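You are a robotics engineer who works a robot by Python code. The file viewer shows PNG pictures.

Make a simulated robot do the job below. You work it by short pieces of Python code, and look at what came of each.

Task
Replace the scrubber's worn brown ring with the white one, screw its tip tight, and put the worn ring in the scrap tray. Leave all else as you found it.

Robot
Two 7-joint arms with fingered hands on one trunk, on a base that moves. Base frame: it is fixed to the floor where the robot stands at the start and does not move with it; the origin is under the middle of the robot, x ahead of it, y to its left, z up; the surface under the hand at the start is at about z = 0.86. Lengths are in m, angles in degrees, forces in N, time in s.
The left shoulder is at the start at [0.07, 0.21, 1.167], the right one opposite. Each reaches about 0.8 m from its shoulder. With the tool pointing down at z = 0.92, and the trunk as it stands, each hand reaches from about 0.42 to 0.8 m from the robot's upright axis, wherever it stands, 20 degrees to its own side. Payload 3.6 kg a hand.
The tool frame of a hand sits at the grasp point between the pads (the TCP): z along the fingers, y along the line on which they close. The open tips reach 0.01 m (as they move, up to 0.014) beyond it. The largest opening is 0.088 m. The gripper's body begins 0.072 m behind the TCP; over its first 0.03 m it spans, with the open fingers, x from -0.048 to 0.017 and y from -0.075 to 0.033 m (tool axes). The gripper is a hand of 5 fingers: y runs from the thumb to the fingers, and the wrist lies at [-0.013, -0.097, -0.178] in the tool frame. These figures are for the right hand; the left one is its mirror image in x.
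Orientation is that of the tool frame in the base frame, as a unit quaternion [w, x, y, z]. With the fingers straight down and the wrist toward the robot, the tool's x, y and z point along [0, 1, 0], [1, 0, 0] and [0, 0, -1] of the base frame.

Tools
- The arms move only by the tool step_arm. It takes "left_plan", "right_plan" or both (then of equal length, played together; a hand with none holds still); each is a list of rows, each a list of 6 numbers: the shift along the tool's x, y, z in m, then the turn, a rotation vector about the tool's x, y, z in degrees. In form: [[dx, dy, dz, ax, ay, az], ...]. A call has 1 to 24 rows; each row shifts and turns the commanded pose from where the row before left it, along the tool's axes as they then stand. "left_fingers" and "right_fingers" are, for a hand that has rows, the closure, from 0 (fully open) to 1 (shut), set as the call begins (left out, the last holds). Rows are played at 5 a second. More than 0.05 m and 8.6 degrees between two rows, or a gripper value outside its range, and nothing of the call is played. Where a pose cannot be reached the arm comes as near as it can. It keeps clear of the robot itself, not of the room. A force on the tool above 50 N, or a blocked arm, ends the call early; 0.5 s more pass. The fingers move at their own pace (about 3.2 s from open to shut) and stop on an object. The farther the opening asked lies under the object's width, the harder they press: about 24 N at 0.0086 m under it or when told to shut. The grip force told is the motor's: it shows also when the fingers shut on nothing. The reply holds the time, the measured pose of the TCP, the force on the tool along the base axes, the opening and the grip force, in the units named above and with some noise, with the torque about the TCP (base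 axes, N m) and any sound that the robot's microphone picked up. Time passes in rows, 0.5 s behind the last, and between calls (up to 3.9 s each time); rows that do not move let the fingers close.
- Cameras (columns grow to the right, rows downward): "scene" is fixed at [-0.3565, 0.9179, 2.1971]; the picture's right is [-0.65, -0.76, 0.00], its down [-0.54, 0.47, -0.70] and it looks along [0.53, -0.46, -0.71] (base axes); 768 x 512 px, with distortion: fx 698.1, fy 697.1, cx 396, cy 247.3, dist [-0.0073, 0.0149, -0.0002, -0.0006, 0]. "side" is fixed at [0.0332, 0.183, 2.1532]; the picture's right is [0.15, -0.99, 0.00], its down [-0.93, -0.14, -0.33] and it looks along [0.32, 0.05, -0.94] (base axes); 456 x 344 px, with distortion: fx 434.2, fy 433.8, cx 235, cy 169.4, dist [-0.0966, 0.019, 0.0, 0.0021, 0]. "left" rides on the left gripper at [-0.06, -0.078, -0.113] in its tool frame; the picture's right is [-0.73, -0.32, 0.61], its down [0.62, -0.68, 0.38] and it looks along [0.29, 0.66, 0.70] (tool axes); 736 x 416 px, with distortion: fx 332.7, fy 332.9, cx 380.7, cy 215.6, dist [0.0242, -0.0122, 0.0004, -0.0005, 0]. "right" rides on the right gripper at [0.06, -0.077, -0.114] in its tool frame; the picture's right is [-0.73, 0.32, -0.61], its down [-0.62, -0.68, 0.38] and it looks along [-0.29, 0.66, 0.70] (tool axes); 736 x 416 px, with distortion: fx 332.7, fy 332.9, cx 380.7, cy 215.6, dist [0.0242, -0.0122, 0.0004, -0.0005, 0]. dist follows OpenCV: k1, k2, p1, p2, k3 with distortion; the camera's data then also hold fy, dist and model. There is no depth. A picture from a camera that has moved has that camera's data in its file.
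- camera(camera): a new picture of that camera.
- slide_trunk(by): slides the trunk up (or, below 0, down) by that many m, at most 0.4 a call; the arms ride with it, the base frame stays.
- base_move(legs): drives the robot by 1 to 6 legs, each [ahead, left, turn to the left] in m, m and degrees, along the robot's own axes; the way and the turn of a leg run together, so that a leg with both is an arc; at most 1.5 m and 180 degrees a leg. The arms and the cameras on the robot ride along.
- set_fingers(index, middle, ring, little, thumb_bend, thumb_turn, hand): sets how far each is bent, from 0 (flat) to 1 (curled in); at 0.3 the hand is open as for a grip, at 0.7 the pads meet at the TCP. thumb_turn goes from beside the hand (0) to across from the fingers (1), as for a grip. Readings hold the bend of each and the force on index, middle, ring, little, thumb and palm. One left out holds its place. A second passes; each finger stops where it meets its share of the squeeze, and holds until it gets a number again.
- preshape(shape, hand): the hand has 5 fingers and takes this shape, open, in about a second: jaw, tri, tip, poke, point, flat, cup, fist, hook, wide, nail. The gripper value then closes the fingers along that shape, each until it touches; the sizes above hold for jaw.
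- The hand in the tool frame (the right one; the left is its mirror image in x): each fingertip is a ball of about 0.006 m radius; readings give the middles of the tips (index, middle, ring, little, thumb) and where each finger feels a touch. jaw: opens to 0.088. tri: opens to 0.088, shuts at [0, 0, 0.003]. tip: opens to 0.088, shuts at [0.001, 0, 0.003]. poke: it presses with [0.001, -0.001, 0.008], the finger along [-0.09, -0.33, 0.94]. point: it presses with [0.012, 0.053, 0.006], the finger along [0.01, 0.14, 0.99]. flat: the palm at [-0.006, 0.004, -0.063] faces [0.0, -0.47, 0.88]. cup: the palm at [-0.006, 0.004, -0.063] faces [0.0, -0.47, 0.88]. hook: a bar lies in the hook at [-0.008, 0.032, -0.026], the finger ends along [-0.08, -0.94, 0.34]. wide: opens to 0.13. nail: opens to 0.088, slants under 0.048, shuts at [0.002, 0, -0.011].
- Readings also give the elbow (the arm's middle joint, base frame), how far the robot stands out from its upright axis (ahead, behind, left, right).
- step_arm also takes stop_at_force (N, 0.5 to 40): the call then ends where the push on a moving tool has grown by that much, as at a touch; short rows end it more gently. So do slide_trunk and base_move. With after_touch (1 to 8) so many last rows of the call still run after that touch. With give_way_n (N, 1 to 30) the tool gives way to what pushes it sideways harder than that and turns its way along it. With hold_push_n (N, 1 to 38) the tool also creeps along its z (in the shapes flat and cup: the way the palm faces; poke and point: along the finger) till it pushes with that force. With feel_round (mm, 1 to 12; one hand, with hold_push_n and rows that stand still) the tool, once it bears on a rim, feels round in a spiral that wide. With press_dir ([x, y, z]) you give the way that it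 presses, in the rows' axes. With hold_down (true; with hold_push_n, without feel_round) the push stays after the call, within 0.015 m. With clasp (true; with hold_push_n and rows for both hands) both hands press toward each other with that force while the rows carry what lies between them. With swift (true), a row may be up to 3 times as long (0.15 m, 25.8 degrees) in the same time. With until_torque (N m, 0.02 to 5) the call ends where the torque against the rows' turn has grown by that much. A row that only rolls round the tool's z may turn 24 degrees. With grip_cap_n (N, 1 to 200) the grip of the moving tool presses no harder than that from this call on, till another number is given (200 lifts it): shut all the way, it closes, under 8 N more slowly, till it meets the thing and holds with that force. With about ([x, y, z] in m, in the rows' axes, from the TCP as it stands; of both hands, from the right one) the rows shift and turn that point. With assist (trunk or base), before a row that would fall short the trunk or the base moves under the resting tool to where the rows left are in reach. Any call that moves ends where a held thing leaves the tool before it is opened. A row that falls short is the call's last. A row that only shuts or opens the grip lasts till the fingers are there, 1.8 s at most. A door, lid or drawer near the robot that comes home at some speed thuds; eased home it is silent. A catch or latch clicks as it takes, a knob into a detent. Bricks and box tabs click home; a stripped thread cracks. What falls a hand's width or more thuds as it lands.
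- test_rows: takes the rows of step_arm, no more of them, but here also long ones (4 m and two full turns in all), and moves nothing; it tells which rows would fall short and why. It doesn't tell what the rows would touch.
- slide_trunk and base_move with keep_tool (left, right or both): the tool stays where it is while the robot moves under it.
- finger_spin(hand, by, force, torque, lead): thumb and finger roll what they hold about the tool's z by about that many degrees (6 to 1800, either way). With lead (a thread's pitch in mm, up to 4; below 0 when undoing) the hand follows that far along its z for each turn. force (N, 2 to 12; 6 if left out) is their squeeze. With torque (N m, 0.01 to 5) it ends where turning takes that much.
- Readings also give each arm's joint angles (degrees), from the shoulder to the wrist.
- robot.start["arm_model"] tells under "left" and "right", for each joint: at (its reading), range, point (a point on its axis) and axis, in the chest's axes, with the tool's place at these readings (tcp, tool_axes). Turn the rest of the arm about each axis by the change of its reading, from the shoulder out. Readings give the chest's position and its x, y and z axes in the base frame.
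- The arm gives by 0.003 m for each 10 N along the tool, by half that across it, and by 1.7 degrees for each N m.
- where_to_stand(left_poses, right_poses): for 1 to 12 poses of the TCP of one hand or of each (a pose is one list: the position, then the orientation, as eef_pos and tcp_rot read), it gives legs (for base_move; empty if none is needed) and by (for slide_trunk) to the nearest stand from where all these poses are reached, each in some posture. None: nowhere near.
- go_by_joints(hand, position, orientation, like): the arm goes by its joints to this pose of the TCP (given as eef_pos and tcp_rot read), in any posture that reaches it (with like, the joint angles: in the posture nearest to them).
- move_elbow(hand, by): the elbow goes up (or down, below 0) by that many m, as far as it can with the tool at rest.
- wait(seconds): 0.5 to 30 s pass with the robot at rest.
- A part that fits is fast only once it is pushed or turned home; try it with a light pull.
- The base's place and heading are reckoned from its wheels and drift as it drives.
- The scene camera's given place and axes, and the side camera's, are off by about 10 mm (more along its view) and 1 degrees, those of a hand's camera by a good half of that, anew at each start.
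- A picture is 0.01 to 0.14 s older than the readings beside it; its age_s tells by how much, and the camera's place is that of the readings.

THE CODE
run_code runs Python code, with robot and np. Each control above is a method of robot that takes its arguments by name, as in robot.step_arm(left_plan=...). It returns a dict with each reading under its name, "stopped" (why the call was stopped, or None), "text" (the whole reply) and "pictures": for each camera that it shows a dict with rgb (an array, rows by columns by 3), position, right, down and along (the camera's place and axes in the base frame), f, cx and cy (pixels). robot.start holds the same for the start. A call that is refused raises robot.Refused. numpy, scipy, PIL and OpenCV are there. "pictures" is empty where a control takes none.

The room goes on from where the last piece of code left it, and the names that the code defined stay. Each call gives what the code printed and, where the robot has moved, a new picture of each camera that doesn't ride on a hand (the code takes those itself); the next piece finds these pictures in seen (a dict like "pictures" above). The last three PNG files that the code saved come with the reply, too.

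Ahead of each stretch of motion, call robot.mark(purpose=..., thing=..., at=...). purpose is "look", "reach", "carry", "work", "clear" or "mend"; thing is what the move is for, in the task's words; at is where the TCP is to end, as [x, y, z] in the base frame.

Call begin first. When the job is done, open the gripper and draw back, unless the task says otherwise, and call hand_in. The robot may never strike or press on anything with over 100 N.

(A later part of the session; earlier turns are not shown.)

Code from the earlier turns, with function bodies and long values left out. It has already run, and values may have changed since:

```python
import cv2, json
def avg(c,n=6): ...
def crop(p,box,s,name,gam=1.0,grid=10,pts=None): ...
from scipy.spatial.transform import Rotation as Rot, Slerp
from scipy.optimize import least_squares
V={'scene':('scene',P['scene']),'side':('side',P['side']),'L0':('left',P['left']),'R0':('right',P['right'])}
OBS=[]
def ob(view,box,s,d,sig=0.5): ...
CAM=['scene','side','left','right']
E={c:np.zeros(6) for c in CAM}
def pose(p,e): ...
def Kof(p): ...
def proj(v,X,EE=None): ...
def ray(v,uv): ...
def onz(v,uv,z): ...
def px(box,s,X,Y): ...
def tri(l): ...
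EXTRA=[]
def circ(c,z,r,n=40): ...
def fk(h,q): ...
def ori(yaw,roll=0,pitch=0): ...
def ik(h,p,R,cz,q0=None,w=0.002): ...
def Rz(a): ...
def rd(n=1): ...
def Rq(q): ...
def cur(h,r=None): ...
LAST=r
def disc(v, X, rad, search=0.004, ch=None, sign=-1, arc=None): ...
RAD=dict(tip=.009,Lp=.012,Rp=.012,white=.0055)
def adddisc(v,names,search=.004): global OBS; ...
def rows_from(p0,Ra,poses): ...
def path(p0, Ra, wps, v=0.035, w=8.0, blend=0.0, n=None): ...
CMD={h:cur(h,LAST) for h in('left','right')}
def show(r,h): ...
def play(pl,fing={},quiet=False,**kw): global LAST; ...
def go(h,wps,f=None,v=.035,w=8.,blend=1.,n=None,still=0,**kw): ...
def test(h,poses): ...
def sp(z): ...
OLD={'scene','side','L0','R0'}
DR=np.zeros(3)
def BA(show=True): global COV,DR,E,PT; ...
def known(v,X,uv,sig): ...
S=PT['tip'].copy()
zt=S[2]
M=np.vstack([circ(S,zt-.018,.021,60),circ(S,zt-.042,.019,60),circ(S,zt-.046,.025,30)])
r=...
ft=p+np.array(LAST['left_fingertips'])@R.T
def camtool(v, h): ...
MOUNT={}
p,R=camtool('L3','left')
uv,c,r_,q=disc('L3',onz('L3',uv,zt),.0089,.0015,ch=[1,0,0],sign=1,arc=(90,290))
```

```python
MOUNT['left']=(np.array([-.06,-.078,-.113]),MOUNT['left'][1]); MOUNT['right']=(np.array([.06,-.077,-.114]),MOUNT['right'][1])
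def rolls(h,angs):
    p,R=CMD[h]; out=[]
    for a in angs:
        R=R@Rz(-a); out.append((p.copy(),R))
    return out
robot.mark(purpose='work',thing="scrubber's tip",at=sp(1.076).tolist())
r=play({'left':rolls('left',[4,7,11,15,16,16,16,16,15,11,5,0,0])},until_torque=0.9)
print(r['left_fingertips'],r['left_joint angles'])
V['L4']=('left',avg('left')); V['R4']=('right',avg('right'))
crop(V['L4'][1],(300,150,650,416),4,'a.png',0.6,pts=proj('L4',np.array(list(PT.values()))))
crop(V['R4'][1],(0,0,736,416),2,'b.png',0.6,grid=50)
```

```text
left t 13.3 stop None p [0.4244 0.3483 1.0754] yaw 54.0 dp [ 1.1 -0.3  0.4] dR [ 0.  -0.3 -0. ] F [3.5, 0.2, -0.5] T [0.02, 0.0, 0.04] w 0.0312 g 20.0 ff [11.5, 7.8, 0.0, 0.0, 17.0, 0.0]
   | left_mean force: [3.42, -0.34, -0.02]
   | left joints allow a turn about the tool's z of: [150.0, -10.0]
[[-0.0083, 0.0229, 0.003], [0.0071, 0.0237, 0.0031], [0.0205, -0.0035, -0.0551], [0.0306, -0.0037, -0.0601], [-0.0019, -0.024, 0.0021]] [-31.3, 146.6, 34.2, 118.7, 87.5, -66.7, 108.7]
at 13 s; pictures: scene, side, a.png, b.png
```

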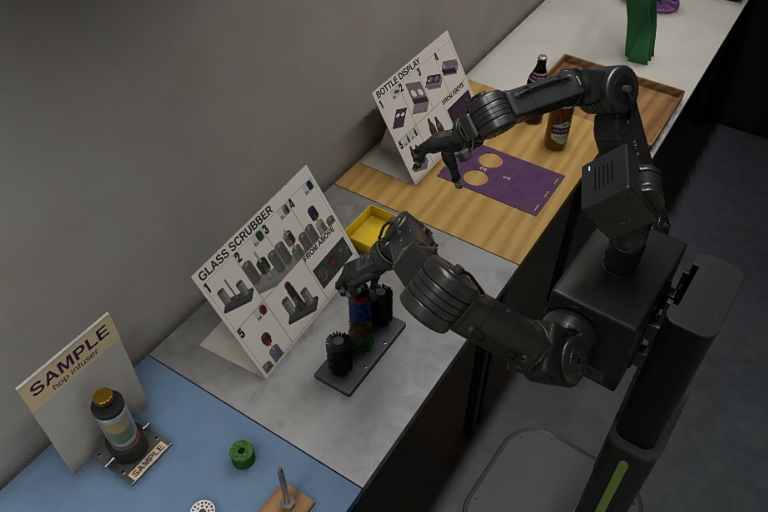

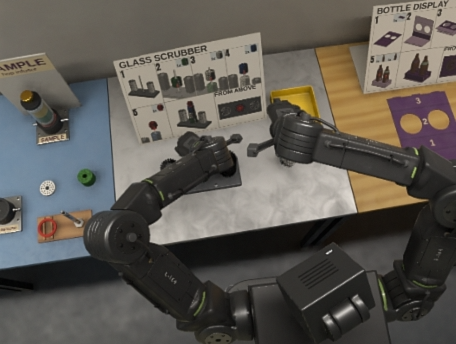

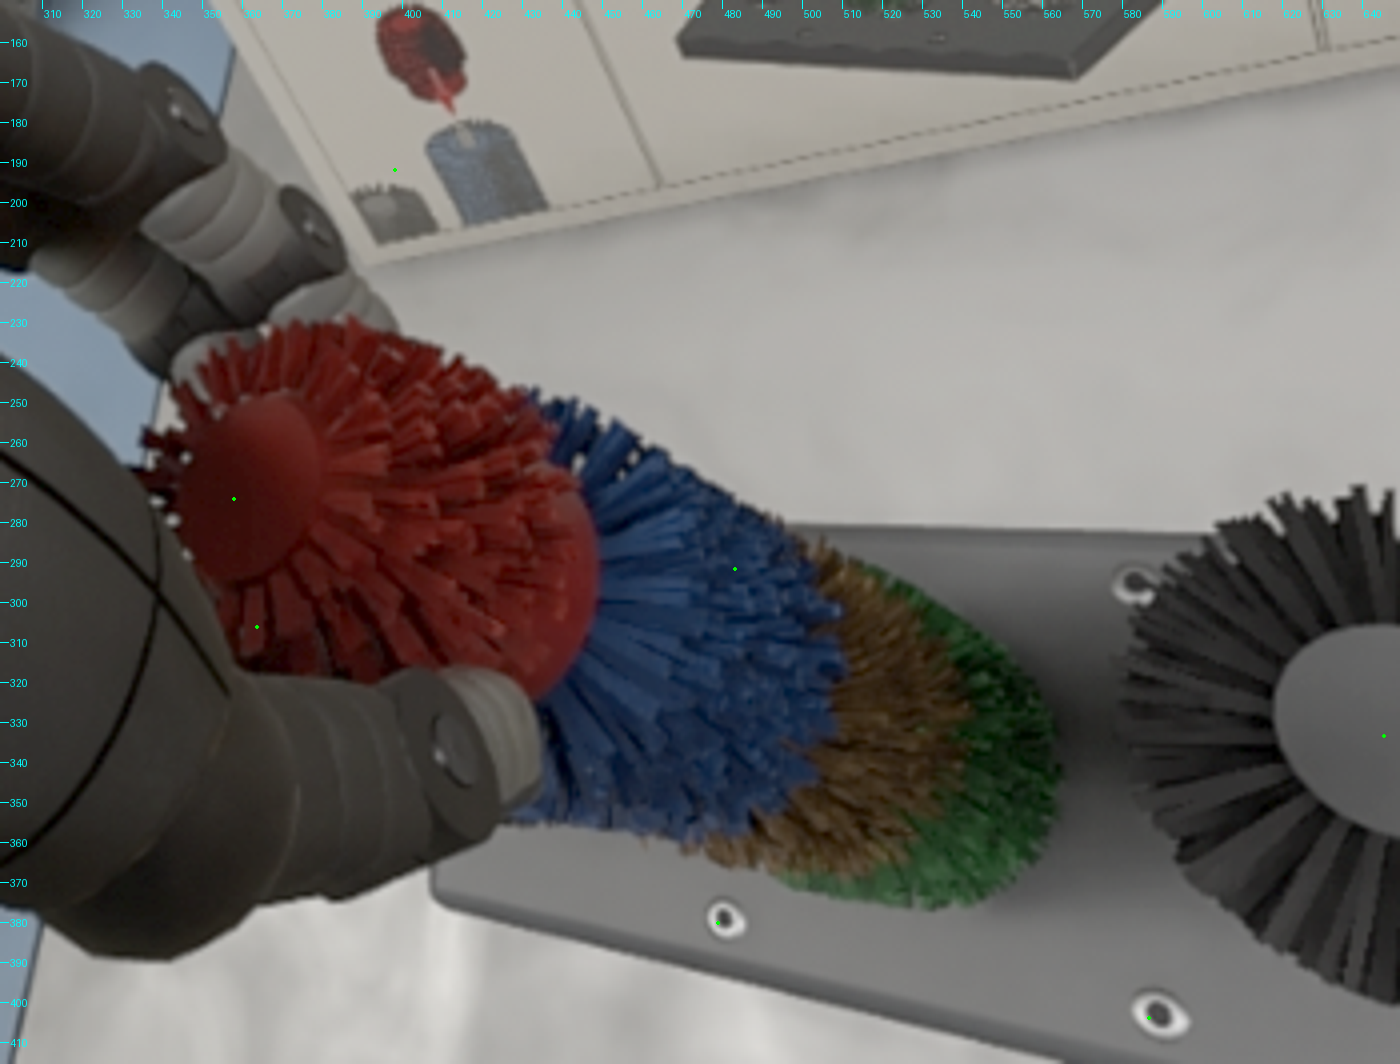

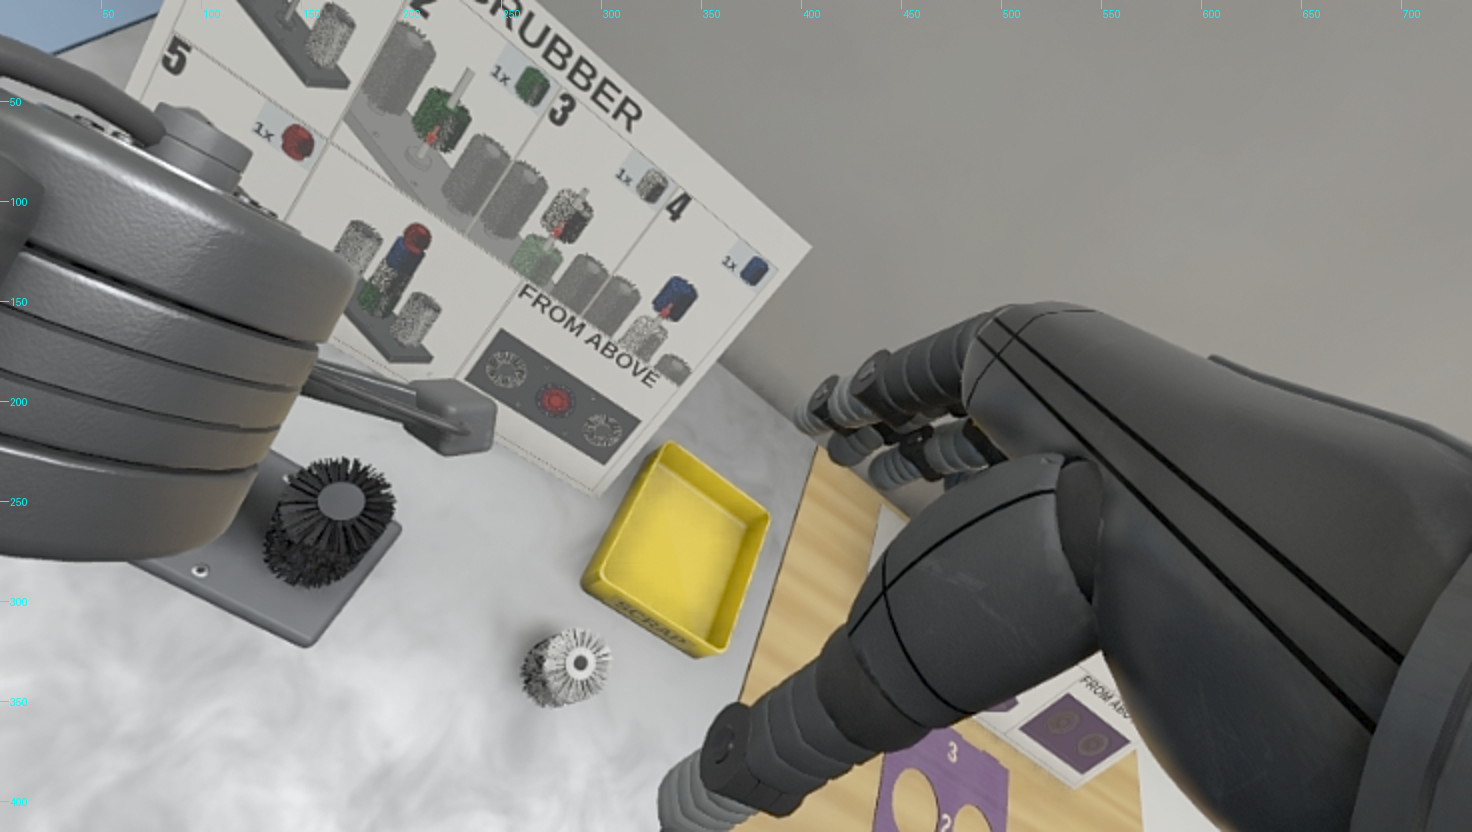

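```python
def stroke(h,angs,dz=None,dxy=None,lead=1,tail=0):
    p,R=CMD[h]; out=[(p.copy(),R)]*lead; dz=dz or {}; dxy=dxy or {}
    for i,a in enumerate(angs):
        R=R@Rz(-a); p=p+[0,0,dz.get(i,0)]+np.r_[dxy.get(i,(0,0)),0]; out.append((p.copy(),R))
    return out+[out[-1]]*tail
def rows_from(p0,Ra,poses):
    rows=[]
    for p,R in poses:
        rows.append((np.r_[Ra.T@(p-p0),np.degrees(Rot.from_matrix(Ra.T@R).as_rotvec())].round(6)+0.).tolist()); p0,Ra=p,R
    return rows
BACK=[8,16,21,21,21,21,16,8]; FWD=[6,13,18,19,19,19,18,13,7]
robot.mark(purpose='work',thing="scrubber's tip",at=sp(1.078).tolist())
r=play({'left':stroke('left',[-a for a in BACK],dz={7:.0005},dxy={7:(.0005,.0003)})},{'left':.42})
V['L5']=('left',avg('left',3))
if not r['stopped']:
    r=play({'left':stroke('left',FWD,dz={0:.0004,8:.002},lead=2,tail=3)},{'left':1.})
V['L6']=('left',avg('left',3))
crop(V['L5'][1],(300,150,650,416),4,'a.png',0.6,pts=proj('L5',np.array(list(PT.values()))))
crop(V['L6'][1],(300,150,650,416),4,'b.png',0.6,pts=proj('L6',np.array(list(PT.values()))))
print(r['left_fingertips'])
```

```text
left t 16.7 stop None p [0.4223 0.348  1.076 ] yaw -78.2 dp [-1.5 -0.9  0.5] dR [-0.2 -0.  -0.2] F [1.0, 0.1, 0.3] T [0.02, 0.0, -0.01] w 0.0528 g 0.1 ff [0.0, 0.0, 0.0, 0.0, 0.1, 0.1]
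   | left joints allow a turn about the tool's z of: [20.0, -140.0]
left t 20.7 stop None p [0.4242 0.3485 1.0769] yaw 54.1 dp [ 0.4 -0.4 -1. ] dR [ 0.1 -0.   0.1] F [5.1, 0.8, -6.1] T [0.02, -0.03, -0.01] w 0.0297 g 19.8 ff [10.2, 10.8, 0.0, 0.1, 17.8, 0.0]
   | left_mean force: [3.96, -0.66, -5.21]
   | left joints allow a turn about the tool's z of: [150.0, -10.0]
[[-0.0081, 0.0222, 0.0025], [0.0072, 0.0231, 0.0027], [0.022, -0.0035, -0.0551], [0.0317, -0.0042, -0.0587], [-0.0015, -0.0242, 0.0015]]
at 21 s; pictures: scene, side, a.png, b.png
```

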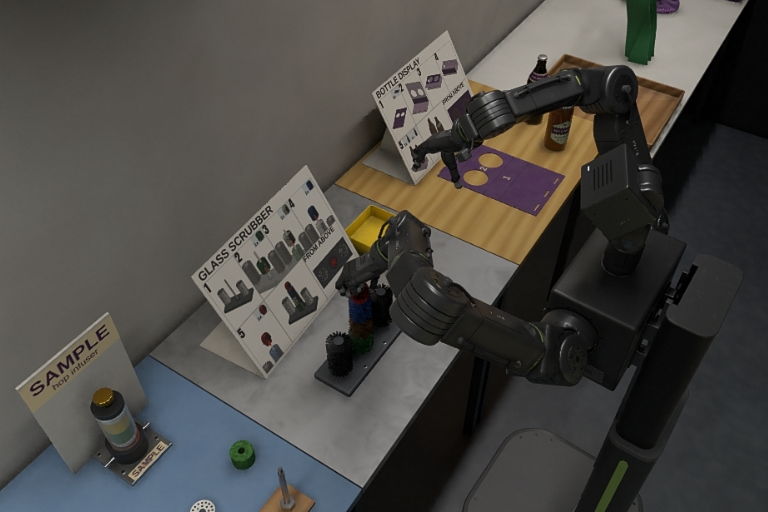

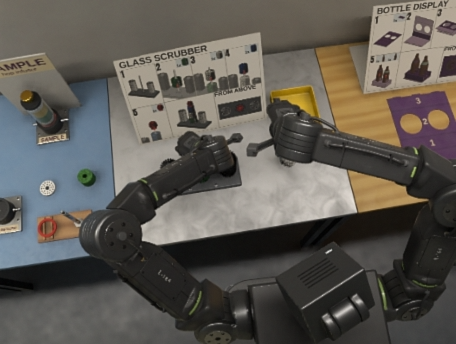

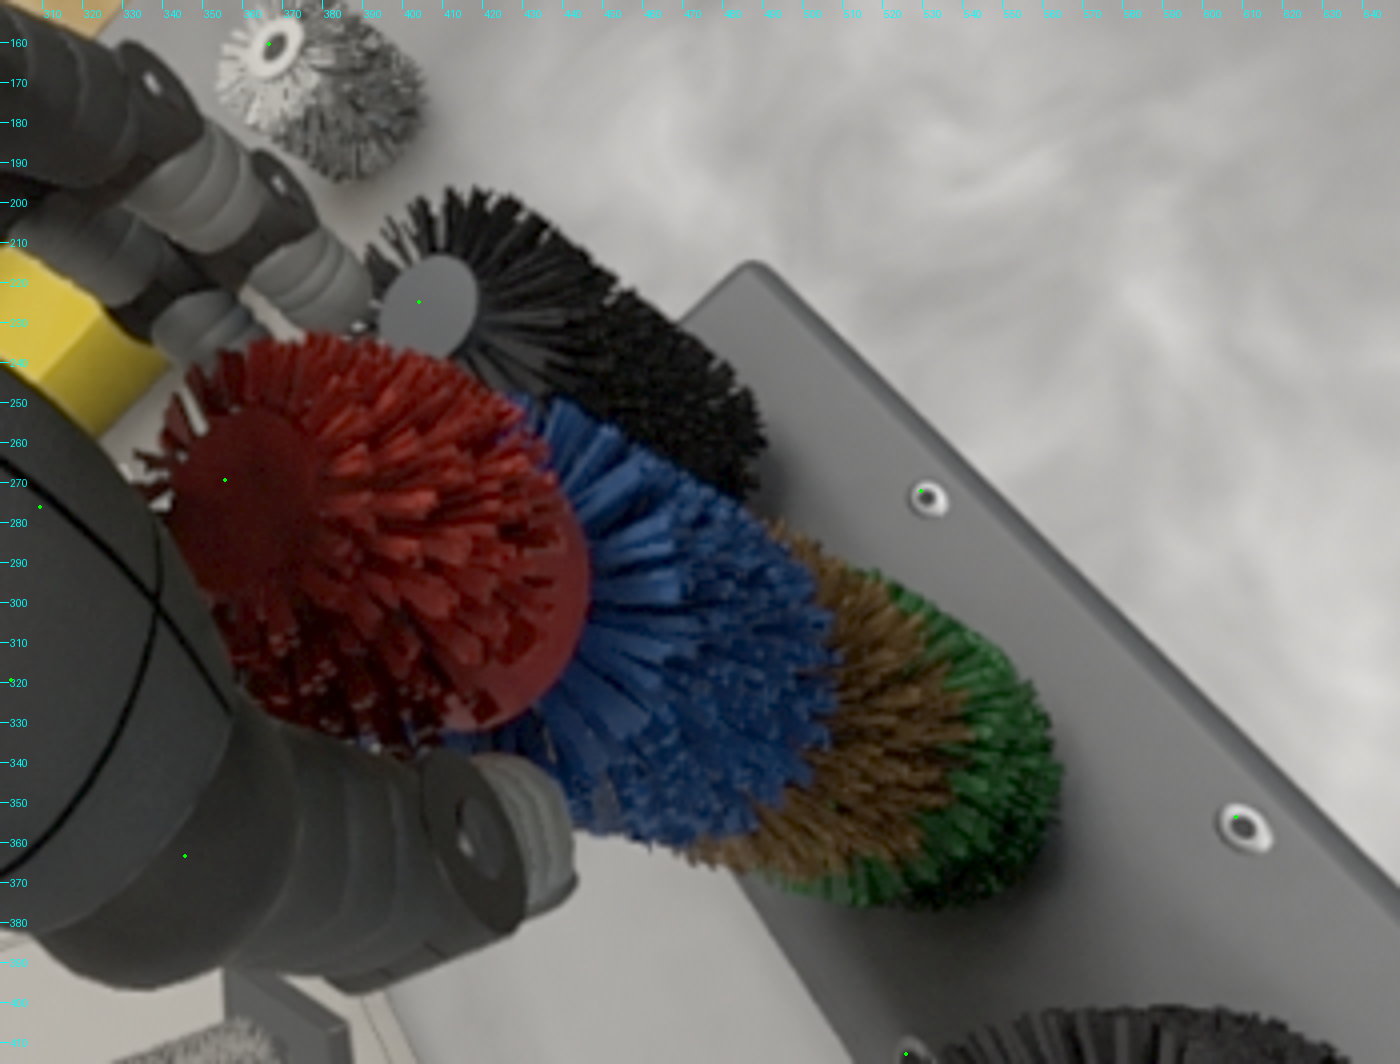

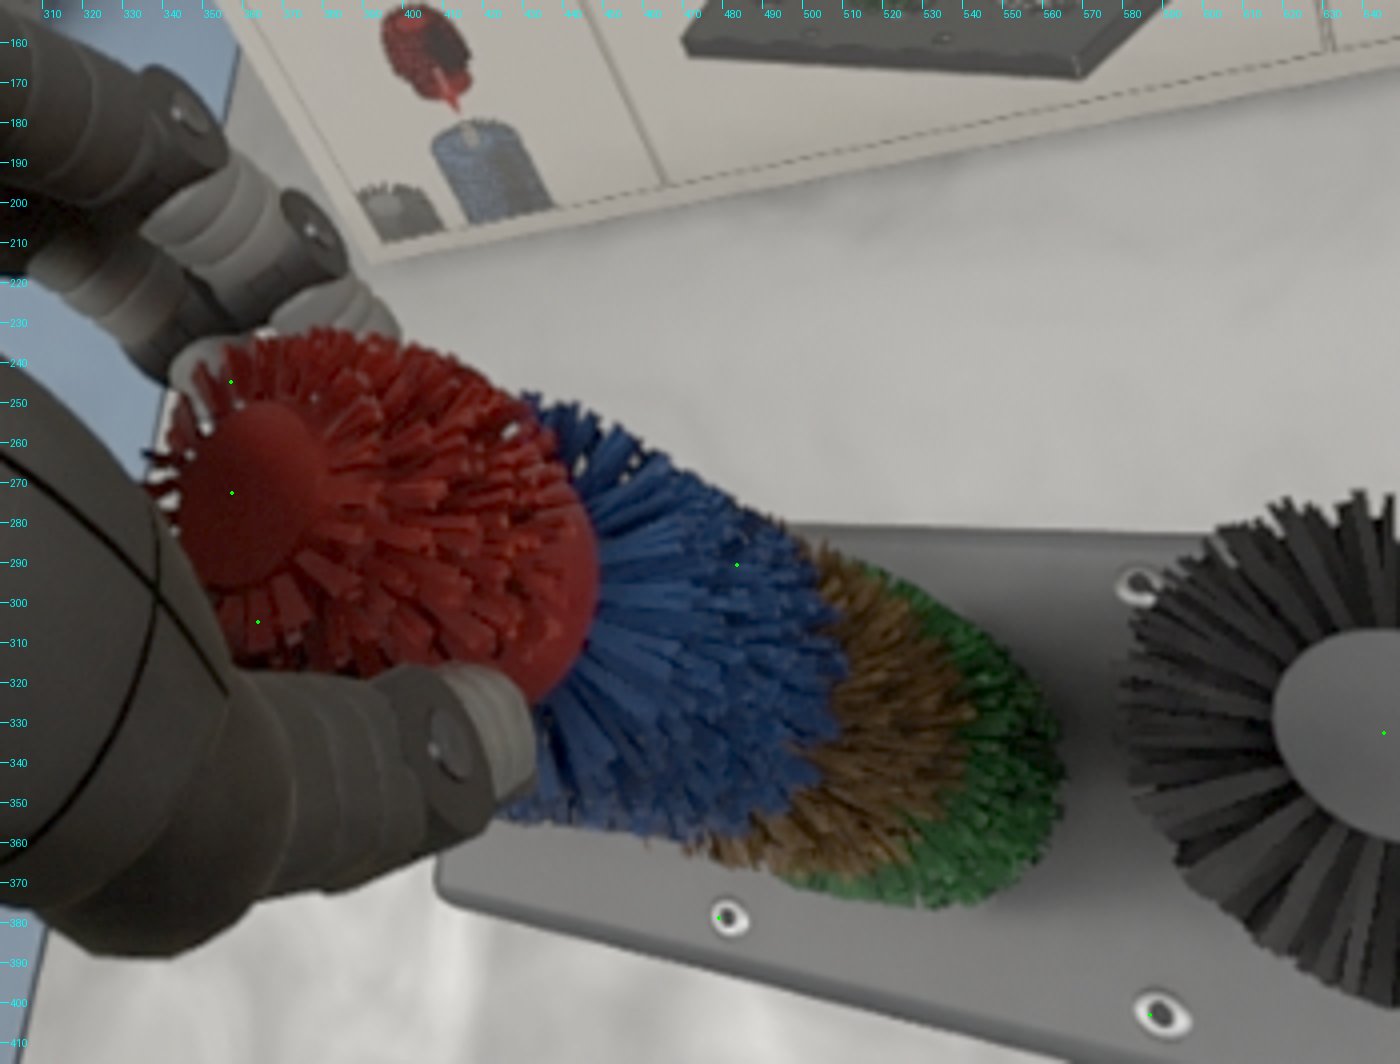

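```python
B=(300,150)
ob('L3',B,4,dict(tip=(243,503)),1.0); ob('L3',B,4,dict(Rp=(429,307),white=(275,45),sFR=(930,499),sFL=(1246,831)))
ob('L5',B,4,dict(Rp=(429,307),white=(274,46),sFR=(928,498),sFL=(1244,828)))
ob('L4',B,4,dict(sFL=(725,918),sFR=(1159,1014))); ob('L6',B,4,dict(sFL=(729,917),sFR=(1161,1014)))
adddisc('L4',['Rp']); adddisc('L6',['Rp'])
DV={}
def proj(v,X,EE=None,dv=None):
    c,p=V[v]; t,R=pose(p,(EE or E)[c]); dv=DV.get(v) if dv is None else dv
    if dv is not None: t=t+dv[:3]; R=Rot.from_rotvec(dv[3:]).as_matrix()@R
    Xc=(np.atleast_2d(X)-t)@R
    x=Xc[:,0]/Xc[:,2];y=Xc[:,1]/Xc[:,2];k1,k2,p1,p2,k3=p['dist'];r2=x*x+y*y;f=1+k1*r2+k2*r2*r2
    return np.c_[p['f']*(x*f+2*p1*x*y+p2*(r2+2*x*x))+p['cx'],p['fy']*(y*f+p1*(r2+2*y*y)+2*p2*x*y)+p['cy']]
def ray(v,uv):
    c,p=V[v]; t,R=pose(p,E[c]); n=cv2.undistortPoints(np.array([[uv]],float),Kof(p),np.array(p['dist']))[0,0]
    if v in DV: t=t+DV[v][:3]; R=Rot.from_rotvec(DV[v][3:]).as_matrix()@R
    d=R@np.array([n[0],n[1],1]); return t,d/np.linalg.norm(d)
def BA(show=False):
    global E,PT,COV,DR,DV
    names=sorted({k for _,k,_,_ in OBS if sum(o[1]==k for o in OBS)>1})
    byv={v:[o for o in OBS if o[0]==v and o[1] in names] for v in V}; byv={v:o for v,o in byv.items() if o}
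    hv=[v for v in byv if v[0] in 'LR']; n0=24+3*len(names)
    x0=np.r_[np.concatenate([E[c] for c in CAM]),np.concatenate([PT[k] if k in PT else tri([(o[0],o[2]) for o in OBS if o[1]==k]) for k in names]),np.concatenate([DV.get(v,np.zeros(6)) for v in hv]),DR]
    DV={}
    def un(x): return {c:x[6*i:6*i+6] for i,c in enumerate(CAM)},{k:x[24+3*i:27+3*i] for i,k in enumerate(names)},{v:x[n0+6*i:n0+6*i+6] for i,v in enumerate(hv)}
    def res(x):
        EE,X,D=un(x); r=[x[-3:]/np.array([.002,.002,.005])]+[d/np.array([.0007]*3+[.0015]*3) for d in D.values()]
        for v,os_ in byv.items():
            Y=np.array([X[o[1]] for o in os_])
            if v in OLD: Y=Y@Rz(np.degrees(x[-1])).T+[x[-3],x[-2],0]
            r.append(((proj(v,Y,EE,D.get(v))-np.array([o[2] for o in os_]))/np.array([o[3] for o in os_])[:,None]).ravel())
        for c in CAM:
            k=1 if c in('scene','side') else .55
            r.append(EE[c]/(k*np.array([.007,.007,.012,.012,.012,.012])))
        for f in EXTRA: r.append(np.atleast_1d(f(EE,X)))
        return np.concatenate(r)
    s=least_squares(res,x0,x_scale=0.01,loss='soft_l1',f_scale=2,max_nfev=15); E,PT,DV=un(s.x); DR=s.x[-3:]
    COV=np.linalg.inv(s.jac.T@s.jac); sd=np.sqrt(np.diag(COV))
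    print('cost',s.cost,len(s.fun),'drift',DR)
    for i,c in enumerate(CAM): print(c,E[c][:3],np.degrees(E[c][3:]),sd[6*i:6*i+3])
    for i,k in enumerate(names):
        if show or k in RAD or k[:2]=='sF': print(k,PT[k],sd[24+3*i:27+3*i],[(o[0],round(float(np.linalg.norm(proj(o[0],PT[k])[0]-o[2])),1)) for o in OBS if o[1]==k and o[0] not in OLD])
BA(); print(CMD['left'][0])
for v in ['L2','L3','L4','L5','L6']: print(v,camtool(v,'left')[0]+DV[v][:3],DV[v])
```

```text
L4 Rp [649.6784 331.9585] [ 0.0012 -0.0012  0.    ] 0.011 6.5
L6 Rp [649.3448 333.1402] [ 0.0004 -0.0012  0.    ] 0.0109 6.5
cost 27.80041340925311 304 drift [ 0.0006  0.0008 -0.003 ]
scene [-0.0013  0.0049  0.0031] [ 0.0615 -0.1034 -1.1907] [0.0051 0.0047 0.005 ]
side [0.0016 0.0055 0.0041] [-0.2356 -0.0609  0.1783] [0.0045 0.0049 0.0041]
left [-0.0009 -0.0007  0.0086] [-0.6389 -0.2874  0.3055] [0.0006 0.0005 0.0009]
right [-0.0058 -0.0045 -0.004 ] [-0.0349  0.3865  0.3553] [0.0014 0.0013 0.0012]
Lp [0.3992 0.4269 0.9934] [0.0006 0.0005 0.0012] [('L1', 0.1)]
Rp [0.4495 0.2707 0.9934] [0.0005 0.0005 0.0011] [('L1', 0.4), ('R1', 0.2), ('L2', 0.1), ('L3', 0.4), ('L5', 0.4), ('L4', 0.1), ('L6', 0.1)]
sFL [0.3759 0.3754 0.876 ] [0.0005 0.0004 0.0014] [('L1', 0.3), ('R1', 0.1), ('L2', 0.3), ('L3', 0.2), ('L5', 0.3), ('L4', 0.2), ('L6', 0.3)]
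sFR [0.4004 0.299  0.8761] [0.0005 0.0005 0.0014] [('L1', 0.0), ('R1', 0.4), ('L2', 0.2), ('L3', 0.2), ('L5', 0.1), ('L4', 0.2), ('L6', 0.1)]
tip [0.4245 0.3487 1.091 ] [0.0005 0.0004 0.001 ] [('L1', 0.2), ('R1', 0.1), ('L2', 0.2), ('L3', 2.0)]
white [0.5213 0.0896 0.9136] [0.0011 0.0011 0.0016] [('R1', 0.1), ('L2', 0.1), ('L3', 0.2), ('L5', 0.2)]
[0.4238 0.3489 1.0779]
L2 [0.4229 0.3449 1.1232] [-0.0001  0.0008 -0.0007  0.0001 -0.0003 -0.    ]
L3 [0.423  0.3478 1.076 ] [ 0.0001 -0.0005  0.0011  0.0006  0.0004 -0.0001]
L4 [0.4247 0.3493 1.0766] [-0.0004  0.0001 -0.0003 -0.0002 -0.0001  0.    ]
L5 [0.423  0.3483 1.0764] [ 0.0005 -0.0004  0.0002 -0.0009 -0.0002  0.0009]
L6 [0.425  0.3489 1.077 ] [0.0004 0.     0.0004 0.0005 0.0001 0.0001]
at 21 s; pictures: none, as the robot has not moved
```

```python
S=PT['tip'].copy(); NST=2
def mf(r,h): return np.array(r.get(h+'_mean force',r[h+'_wrist_force']))
robot.mark(purpose='work',thing="scrubber's tip",at=sp(1.08).tolist())
for i in range(3):
    r=play({'left':stroke('left',[-a for a in BACK],dz={7:-.0019},dxy={7:(.0008,0)} if i==0 else None)},{'left':.42},quiet=True)
    if r['stopped']: break
    r=play({'left':stroke('left',FWD,dz={0:.0004,8:.002},lead=2,tail=3)},{'left':1.}); NST+=1
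    print(NST,r['left_fingertips'][:2],r['left_fingertips'][4])
    if r['stopped'] or mf(r,'left')[2]>-2: break
V['L7']=('left',avg('left',3))
crop(V['L7'][1],(300,150,650,416),4,'a.png',0.6,pts=proj('L7',np.array(list(PT.values()))))
```

```text
left t 29.2 stop None p [0.4256 0.3505 1.0785] yaw 54.0 dp [1.  1.6 0.1] dR [-0.1 -0.1 -0. ] F [-0.3, 1.3, -3.5] T [0.02, 0.01, -0.01] w 0.0302 g 19.9 ff [9.2, 9.9, 0.0, 0.0, 18.1, 0.0]
   | left_mean force: [-0.77, 1.59, -3.58]
   | left joints allow a turn about the tool's z of: [150.0, -10.0]
3 [[-0.0083, 0.0215, 0.0028], [0.0086, 0.0209, 0.0023]] [-0.0003, -0.0252, 0.0023]
left t 36.2 stop None p [0.4234 0.3492 1.078 ] yaw 54.1 dp [-1.2  0.3 -0.9] dR [0.1 0.2 0.1] F [0.6, 0.3, -5.4] T [0.0, 0.0, -0.01] w 0.0303 g 19.8 ff [8.9, 9.0, 0.1, 0.0, 17.5, 0.0]
   | left_mean force: [0.85, 0.39, -4.62]
   | left joints allow a turn about the tool's z of: [150.0, -10.0]
4 [[-0.0078, 0.0223, 0.0028], [0.0069, 0.0229, 0.0037]] [-0.0008, -0.0237, 0.003]
left t 44.2 stop None p [0.4248 0.3477 1.0785] yaw 54.1 dp [ 0.2 -1.2 -0.9] dR [ 0.1 -0.1  0.1] F [3.1, -2.6, -6.2] T [-0.03, 0.01, -0.02] w 0.0307 g 20.3 ff [9.3, 8.5, 0.0, 0.0, 18.9, 0.0]
   | left_mean force: [1.51, -3.18, -5.64]
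   | left joints allow a turn about the tool's z of: [150.0, -10.0]
5 [[-0.0074, 0.0225, 0.0035], [0.008, 0.023, 0.0028]] [-0.0003, -0.024, 0.0017]
at 44 s; pictures: scene, side, a.png
```

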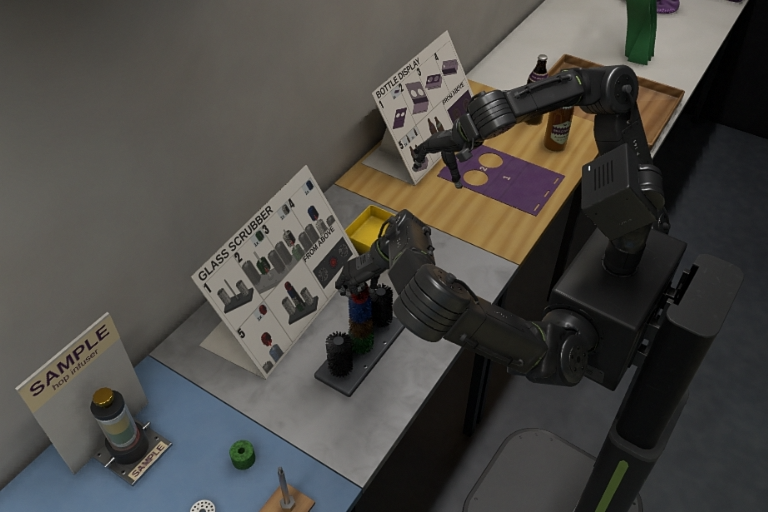

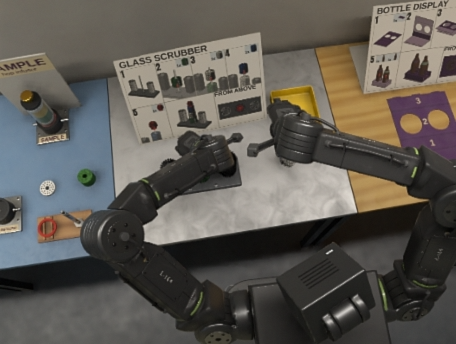

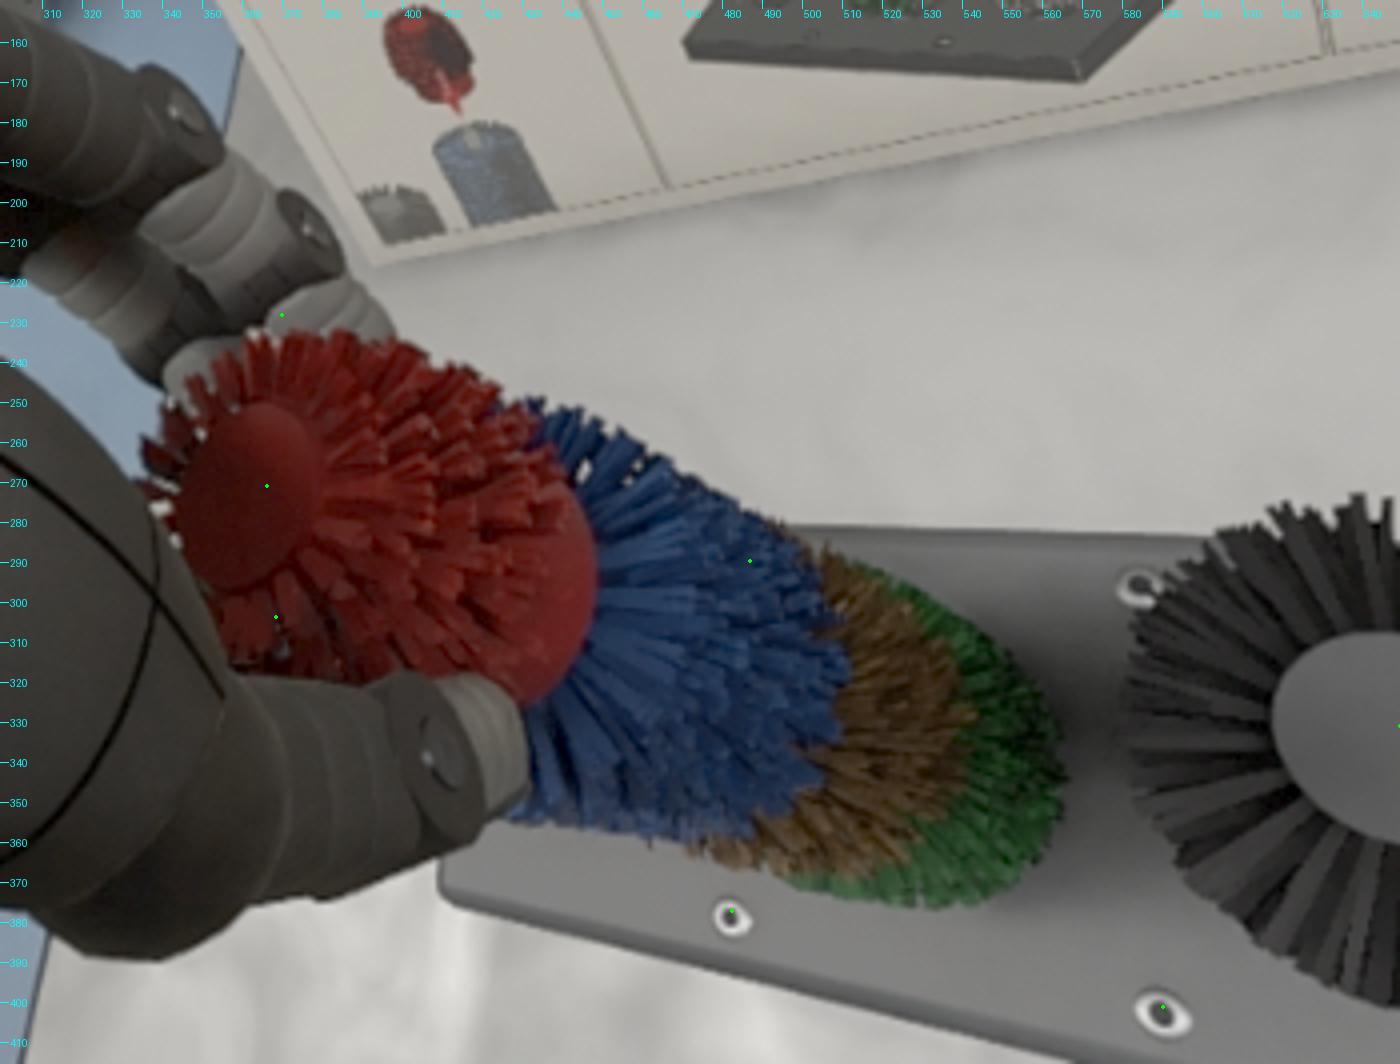

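```python
robot.mark(purpose='work',thing="scrubber's tip",at=sp(1.081).tolist())
for i in range(3):
    r=play({'left':stroke('left',[-a for a in BACK],dz={7:-.0019})},{'left':.42},quiet=True)
    if r['stopped']: break
    r=play({'left':stroke('left',FWD,dz={0:.0004,8:.002},lead=2,tail=3)},{'left':1.}); NST+=1
    print(NST,r['left_fingertips'][:2],r['left_fingertips'][4],r['left_joint angles'])
    if r['stopped'] or mf(r,'left')[2]>-2: break
V['L8']=('left',avg('left',3))
crop(V['L8'][1],(300,150,650,416),4,'a.png',0.6,pts=proj('L8',np.array(list(PT.values()))))
```

```text
left t 52.1 stop None p [0.4242 0.3488 1.0791] yaw 54.0 dp [-0.4 -0.1 -0.8] dR [-0.3 -0.1 -0. ] F [3.2, -0.9, -2.5] T [0.01, 0.01, -0.01] w 0.031 g 20.0 ff [9.9, 8.1, 0.0, 0.0, 17.9, 0.1]
   | left_mean force: [2.39, -0.38, -2.89]
   | left joints allow a turn about the tool's z of: [150.0, -10.0]
6 [[-0.0071, 0.0232, 0.0033], [0.0082, 0.0228, 0.0029]] [-0.0003, -0.0236, 0.0027] [-34.5, 142.8, 39.5, 118.6, 85.3, -71.9, 108.0]
left t 59.1 stop None p [0.4251 0.3484 1.0805] yaw 53.9 dp [ 0.5 -0.5  0.1] dR [-0.2 -0.2 -0.1] F [2.3, -0.9, -3.0] T [0.02, -0.02, -0.03] w 0.0294 g 19.7 ff [9.9, 10.2, 0.1, 0.0, 18.2, 0.0]
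   | left_mean force: [2.49, -0.4, -1.84]
   | left joints allow a turn about the tool's z of: [150.0, -10.0]
7 [[-0.0081, 0.0221, 0.0024], [0.0064, 0.0223, 0.0039]] [-0.0002, -0.0242, 0.0031] [-32.6, 144.7, 37.0, 118.4, 86.7, -69.5, 107.9]
at 59 s; pictures: scene, side, a.png
```

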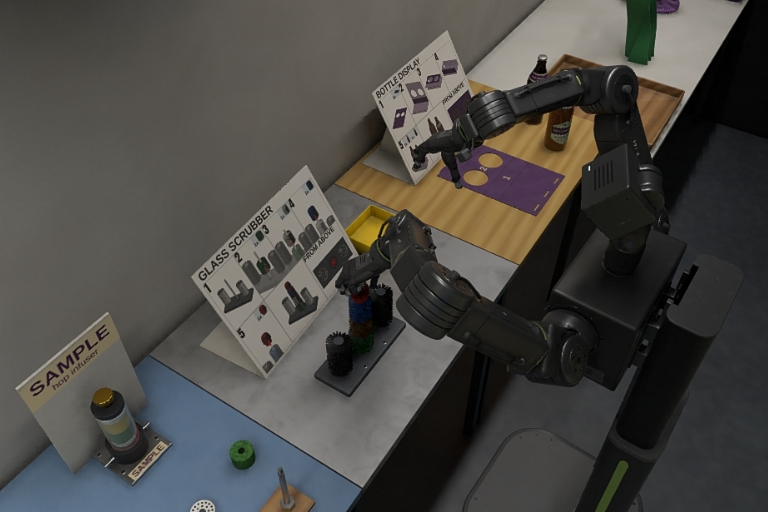

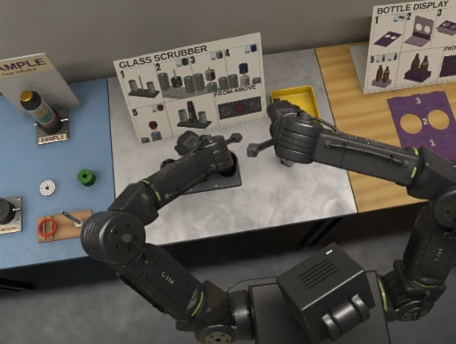

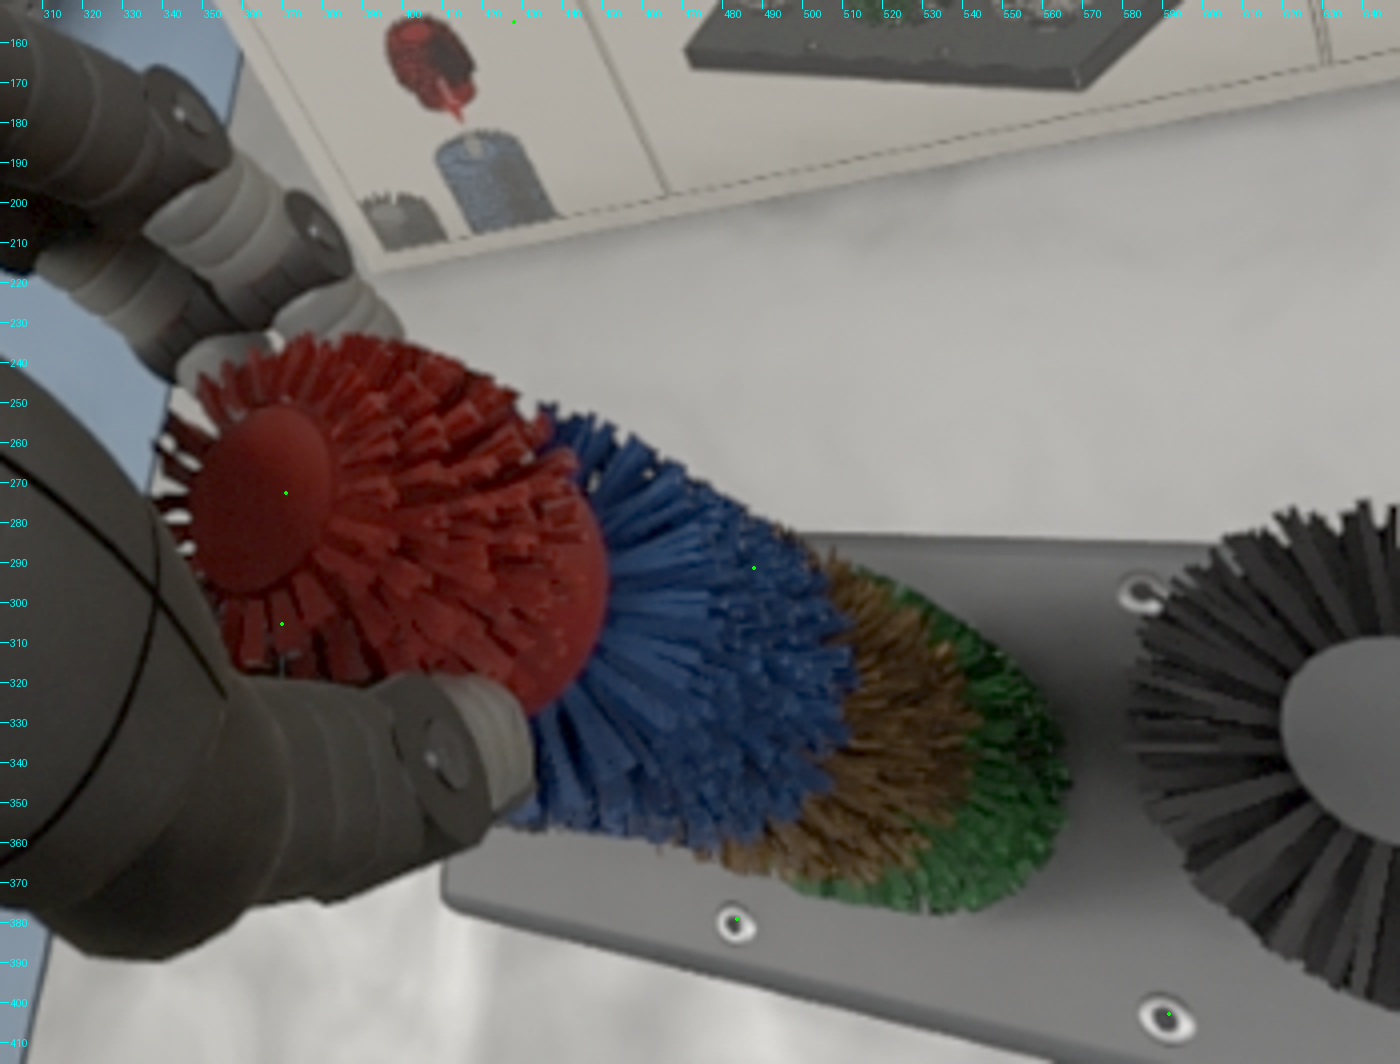

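```python
TIPOFF=(CMD['left'][0].copy(),CMD['left'][1].copy())
robot.mark(purpose='carry',thing="scrubber's tip",at=sp(1.105).tolist())
p,R=CMD['left']
r=play({'left':[(p+[.0002,0,d],R) for d in(.0015,.0035,.006,.010,.015,.02,.025)]},stop_at_force=5)
V['L9']=('left',avg('left',3))
crop(V['L9'][1],(300,150,650,416),4,'a.png',0.6,pts=proj('L9',np.array(list(PT.values()))))
```

```text
left t 60.3 stop stopped in row 3 (left hand): the force on the tool changed by as much as was asked; the commanded pose now lies on the row's line, as far along as the tool got p [0.4255 0.3484 1.0807] yaw 53.6 dp [  0.7  -0.5 -24.7] dR [ 0.  -0.3 -0.4] F [0.8, 0.3, -2.9] T [0.02, -0.03, -0.01] w 0.0284 g 19.9 ff [9.5, 10.3, 0.0, 0.1, 18.3, 0.1]
   | left joints allow a turn about the tool's z of: [150.0, -10.0]
   | stopped in row 3 (left hand): the force on the tool changed by as much as was asked; the commanded pose now lies on the row's line, as far along as the tool got
at 60 s; pictures: scene, side, a.png
```

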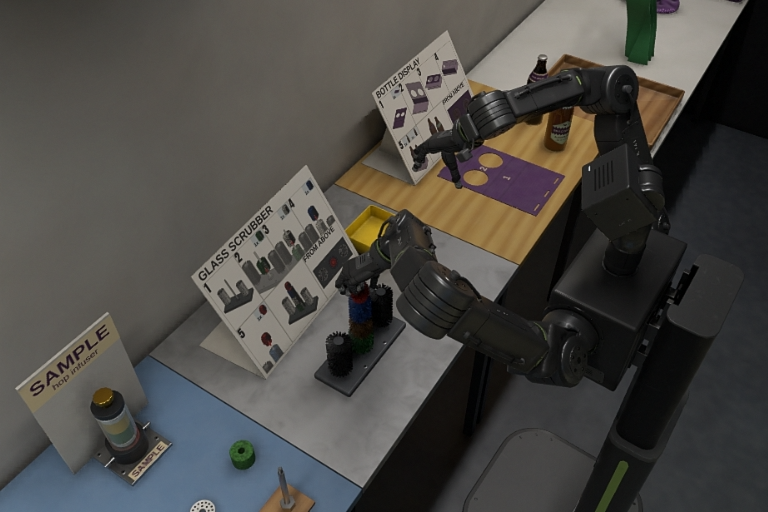

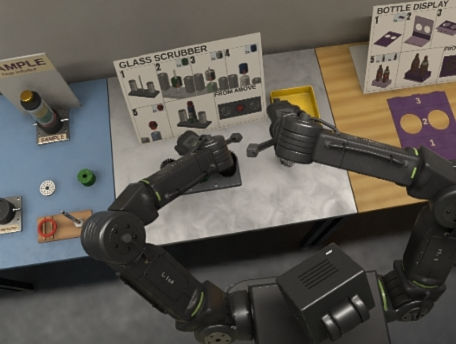

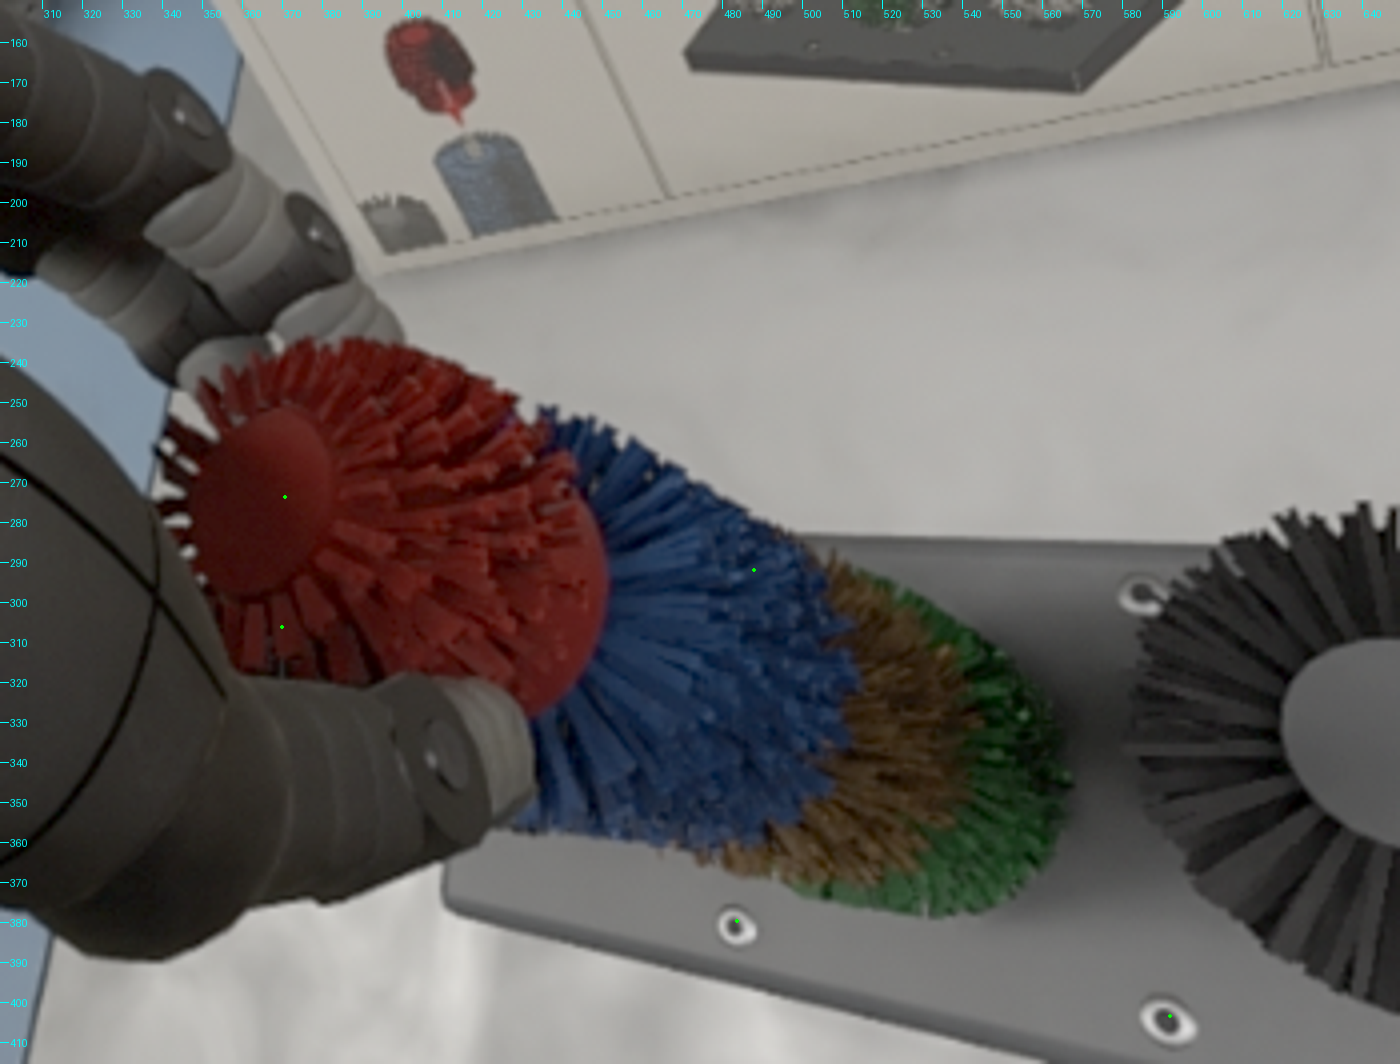

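```python
def register(v,ref,pts,half=9):
    # pose of view v from fixed points, matched against view ref
    g0=V[ref][1]['rgb'].mean(2).astype(np.float32); g1=V[v][1]['rgb'].mean(2).astype(np.float32); DV.pop(v,None); ob_=[]
    for X in pts:
        u0=proj(ref,X)[0]; u1=proj(v,X)[0]
        a=cv2.resize(cv2.getRectSubPix(g0,(2*half+1,)*2,tuple(map(float,u0))),None,fx=5,fy=5,interpolation=cv2.INTER_CUBIC)
        b=cv2.resize(cv2.getRectSubPix(g1,(2*half+15,)*2,tuple(map(float,u1))),None,fx=5,fy=5,interpolation=cv2.INTER_CUBIC)
        _,q,_,l=cv2.minMaxLoc(cv2.matchTemplate(b,a,cv2.TM_CCOEFF_NORMED))
        if q>.8: ob_.append((X,u1+np.array(l)/5-7))
    return ob_
def fitview(v,ob_):
    s=least_squares(lambda d:np.r_[((proj(v,np.array([o[0] for o in ob_]),None,d)-np.array([o[1] for o in ob_]))/.3).ravel(),d/np.array([.0007]*3+[.0015]*3)],np.zeros(6),x_scale=.001,loss='soft_l1')
    DV[v]=s.x; return s.x,s.cost,len(ob_)
def onsign(v,uv):
    t,d=ray(v,uv); n=np.cross(PT['sTL']-PT['aBR'],PT['sTR']-PT['aBL']); return t+d*((PT['dot']-t)@n)/(d@n)
FIX=[PT['sFL'],PT['sFR'],onsign('L6',px(B,4,455,100)),onsign('L6',px(B,4,1080,75)),onsign('L6',px(B,4,686,55))]
for v,uv in [('L4',(248,483)),('L6',(252,493)),('L7',(247,495)),('L8',(260,498)),('L9',(260,500))]:
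    o=register(v,'L6',FIX) if v!='L6' else [(X,proj(v,X)[0]) for X in FIX]
    o.append((PT['Rp'],disc(v,PT['Rp'],.011,.003)[0])); f=fitview(v,o)
    t,d=ray(v,px(B,4,*uv)); s=((S-t)[:2]@d[:2])/(d[:2]@d[:2]); print(v,f[1:],'tcp',camtool(v,'left')[0]+DV[v][:3],'tip',t+s*d)
```

```text
L4 (np.float64(1.4190835764038576), 6) tcp [0.4246 0.3494 1.0761] tip [0.4247 0.3487 1.092 ]
L6 (np.float64(0.4191671926930711), 6) tcp [0.425  0.3489 1.077 ] tip [0.4242 0.3486 1.0915]
L7 (np.float64(1.5474241974519227), 6) tcp [0.425  0.3487 1.0784] tip [0.4241 0.3486 1.0931]
L8 (np.float64(1.8340243923993191), 6) tcp [0.4248 0.3496 1.0804] tip [0.4242 0.3486 1.0942]
L9 (np.float64(1.8491421759312667), 6) tcp [0.425  0.3496 1.0805] tip [0.4242 0.3486 1.0942]
at 60 s; pictures: none, as the robot has not moved
```

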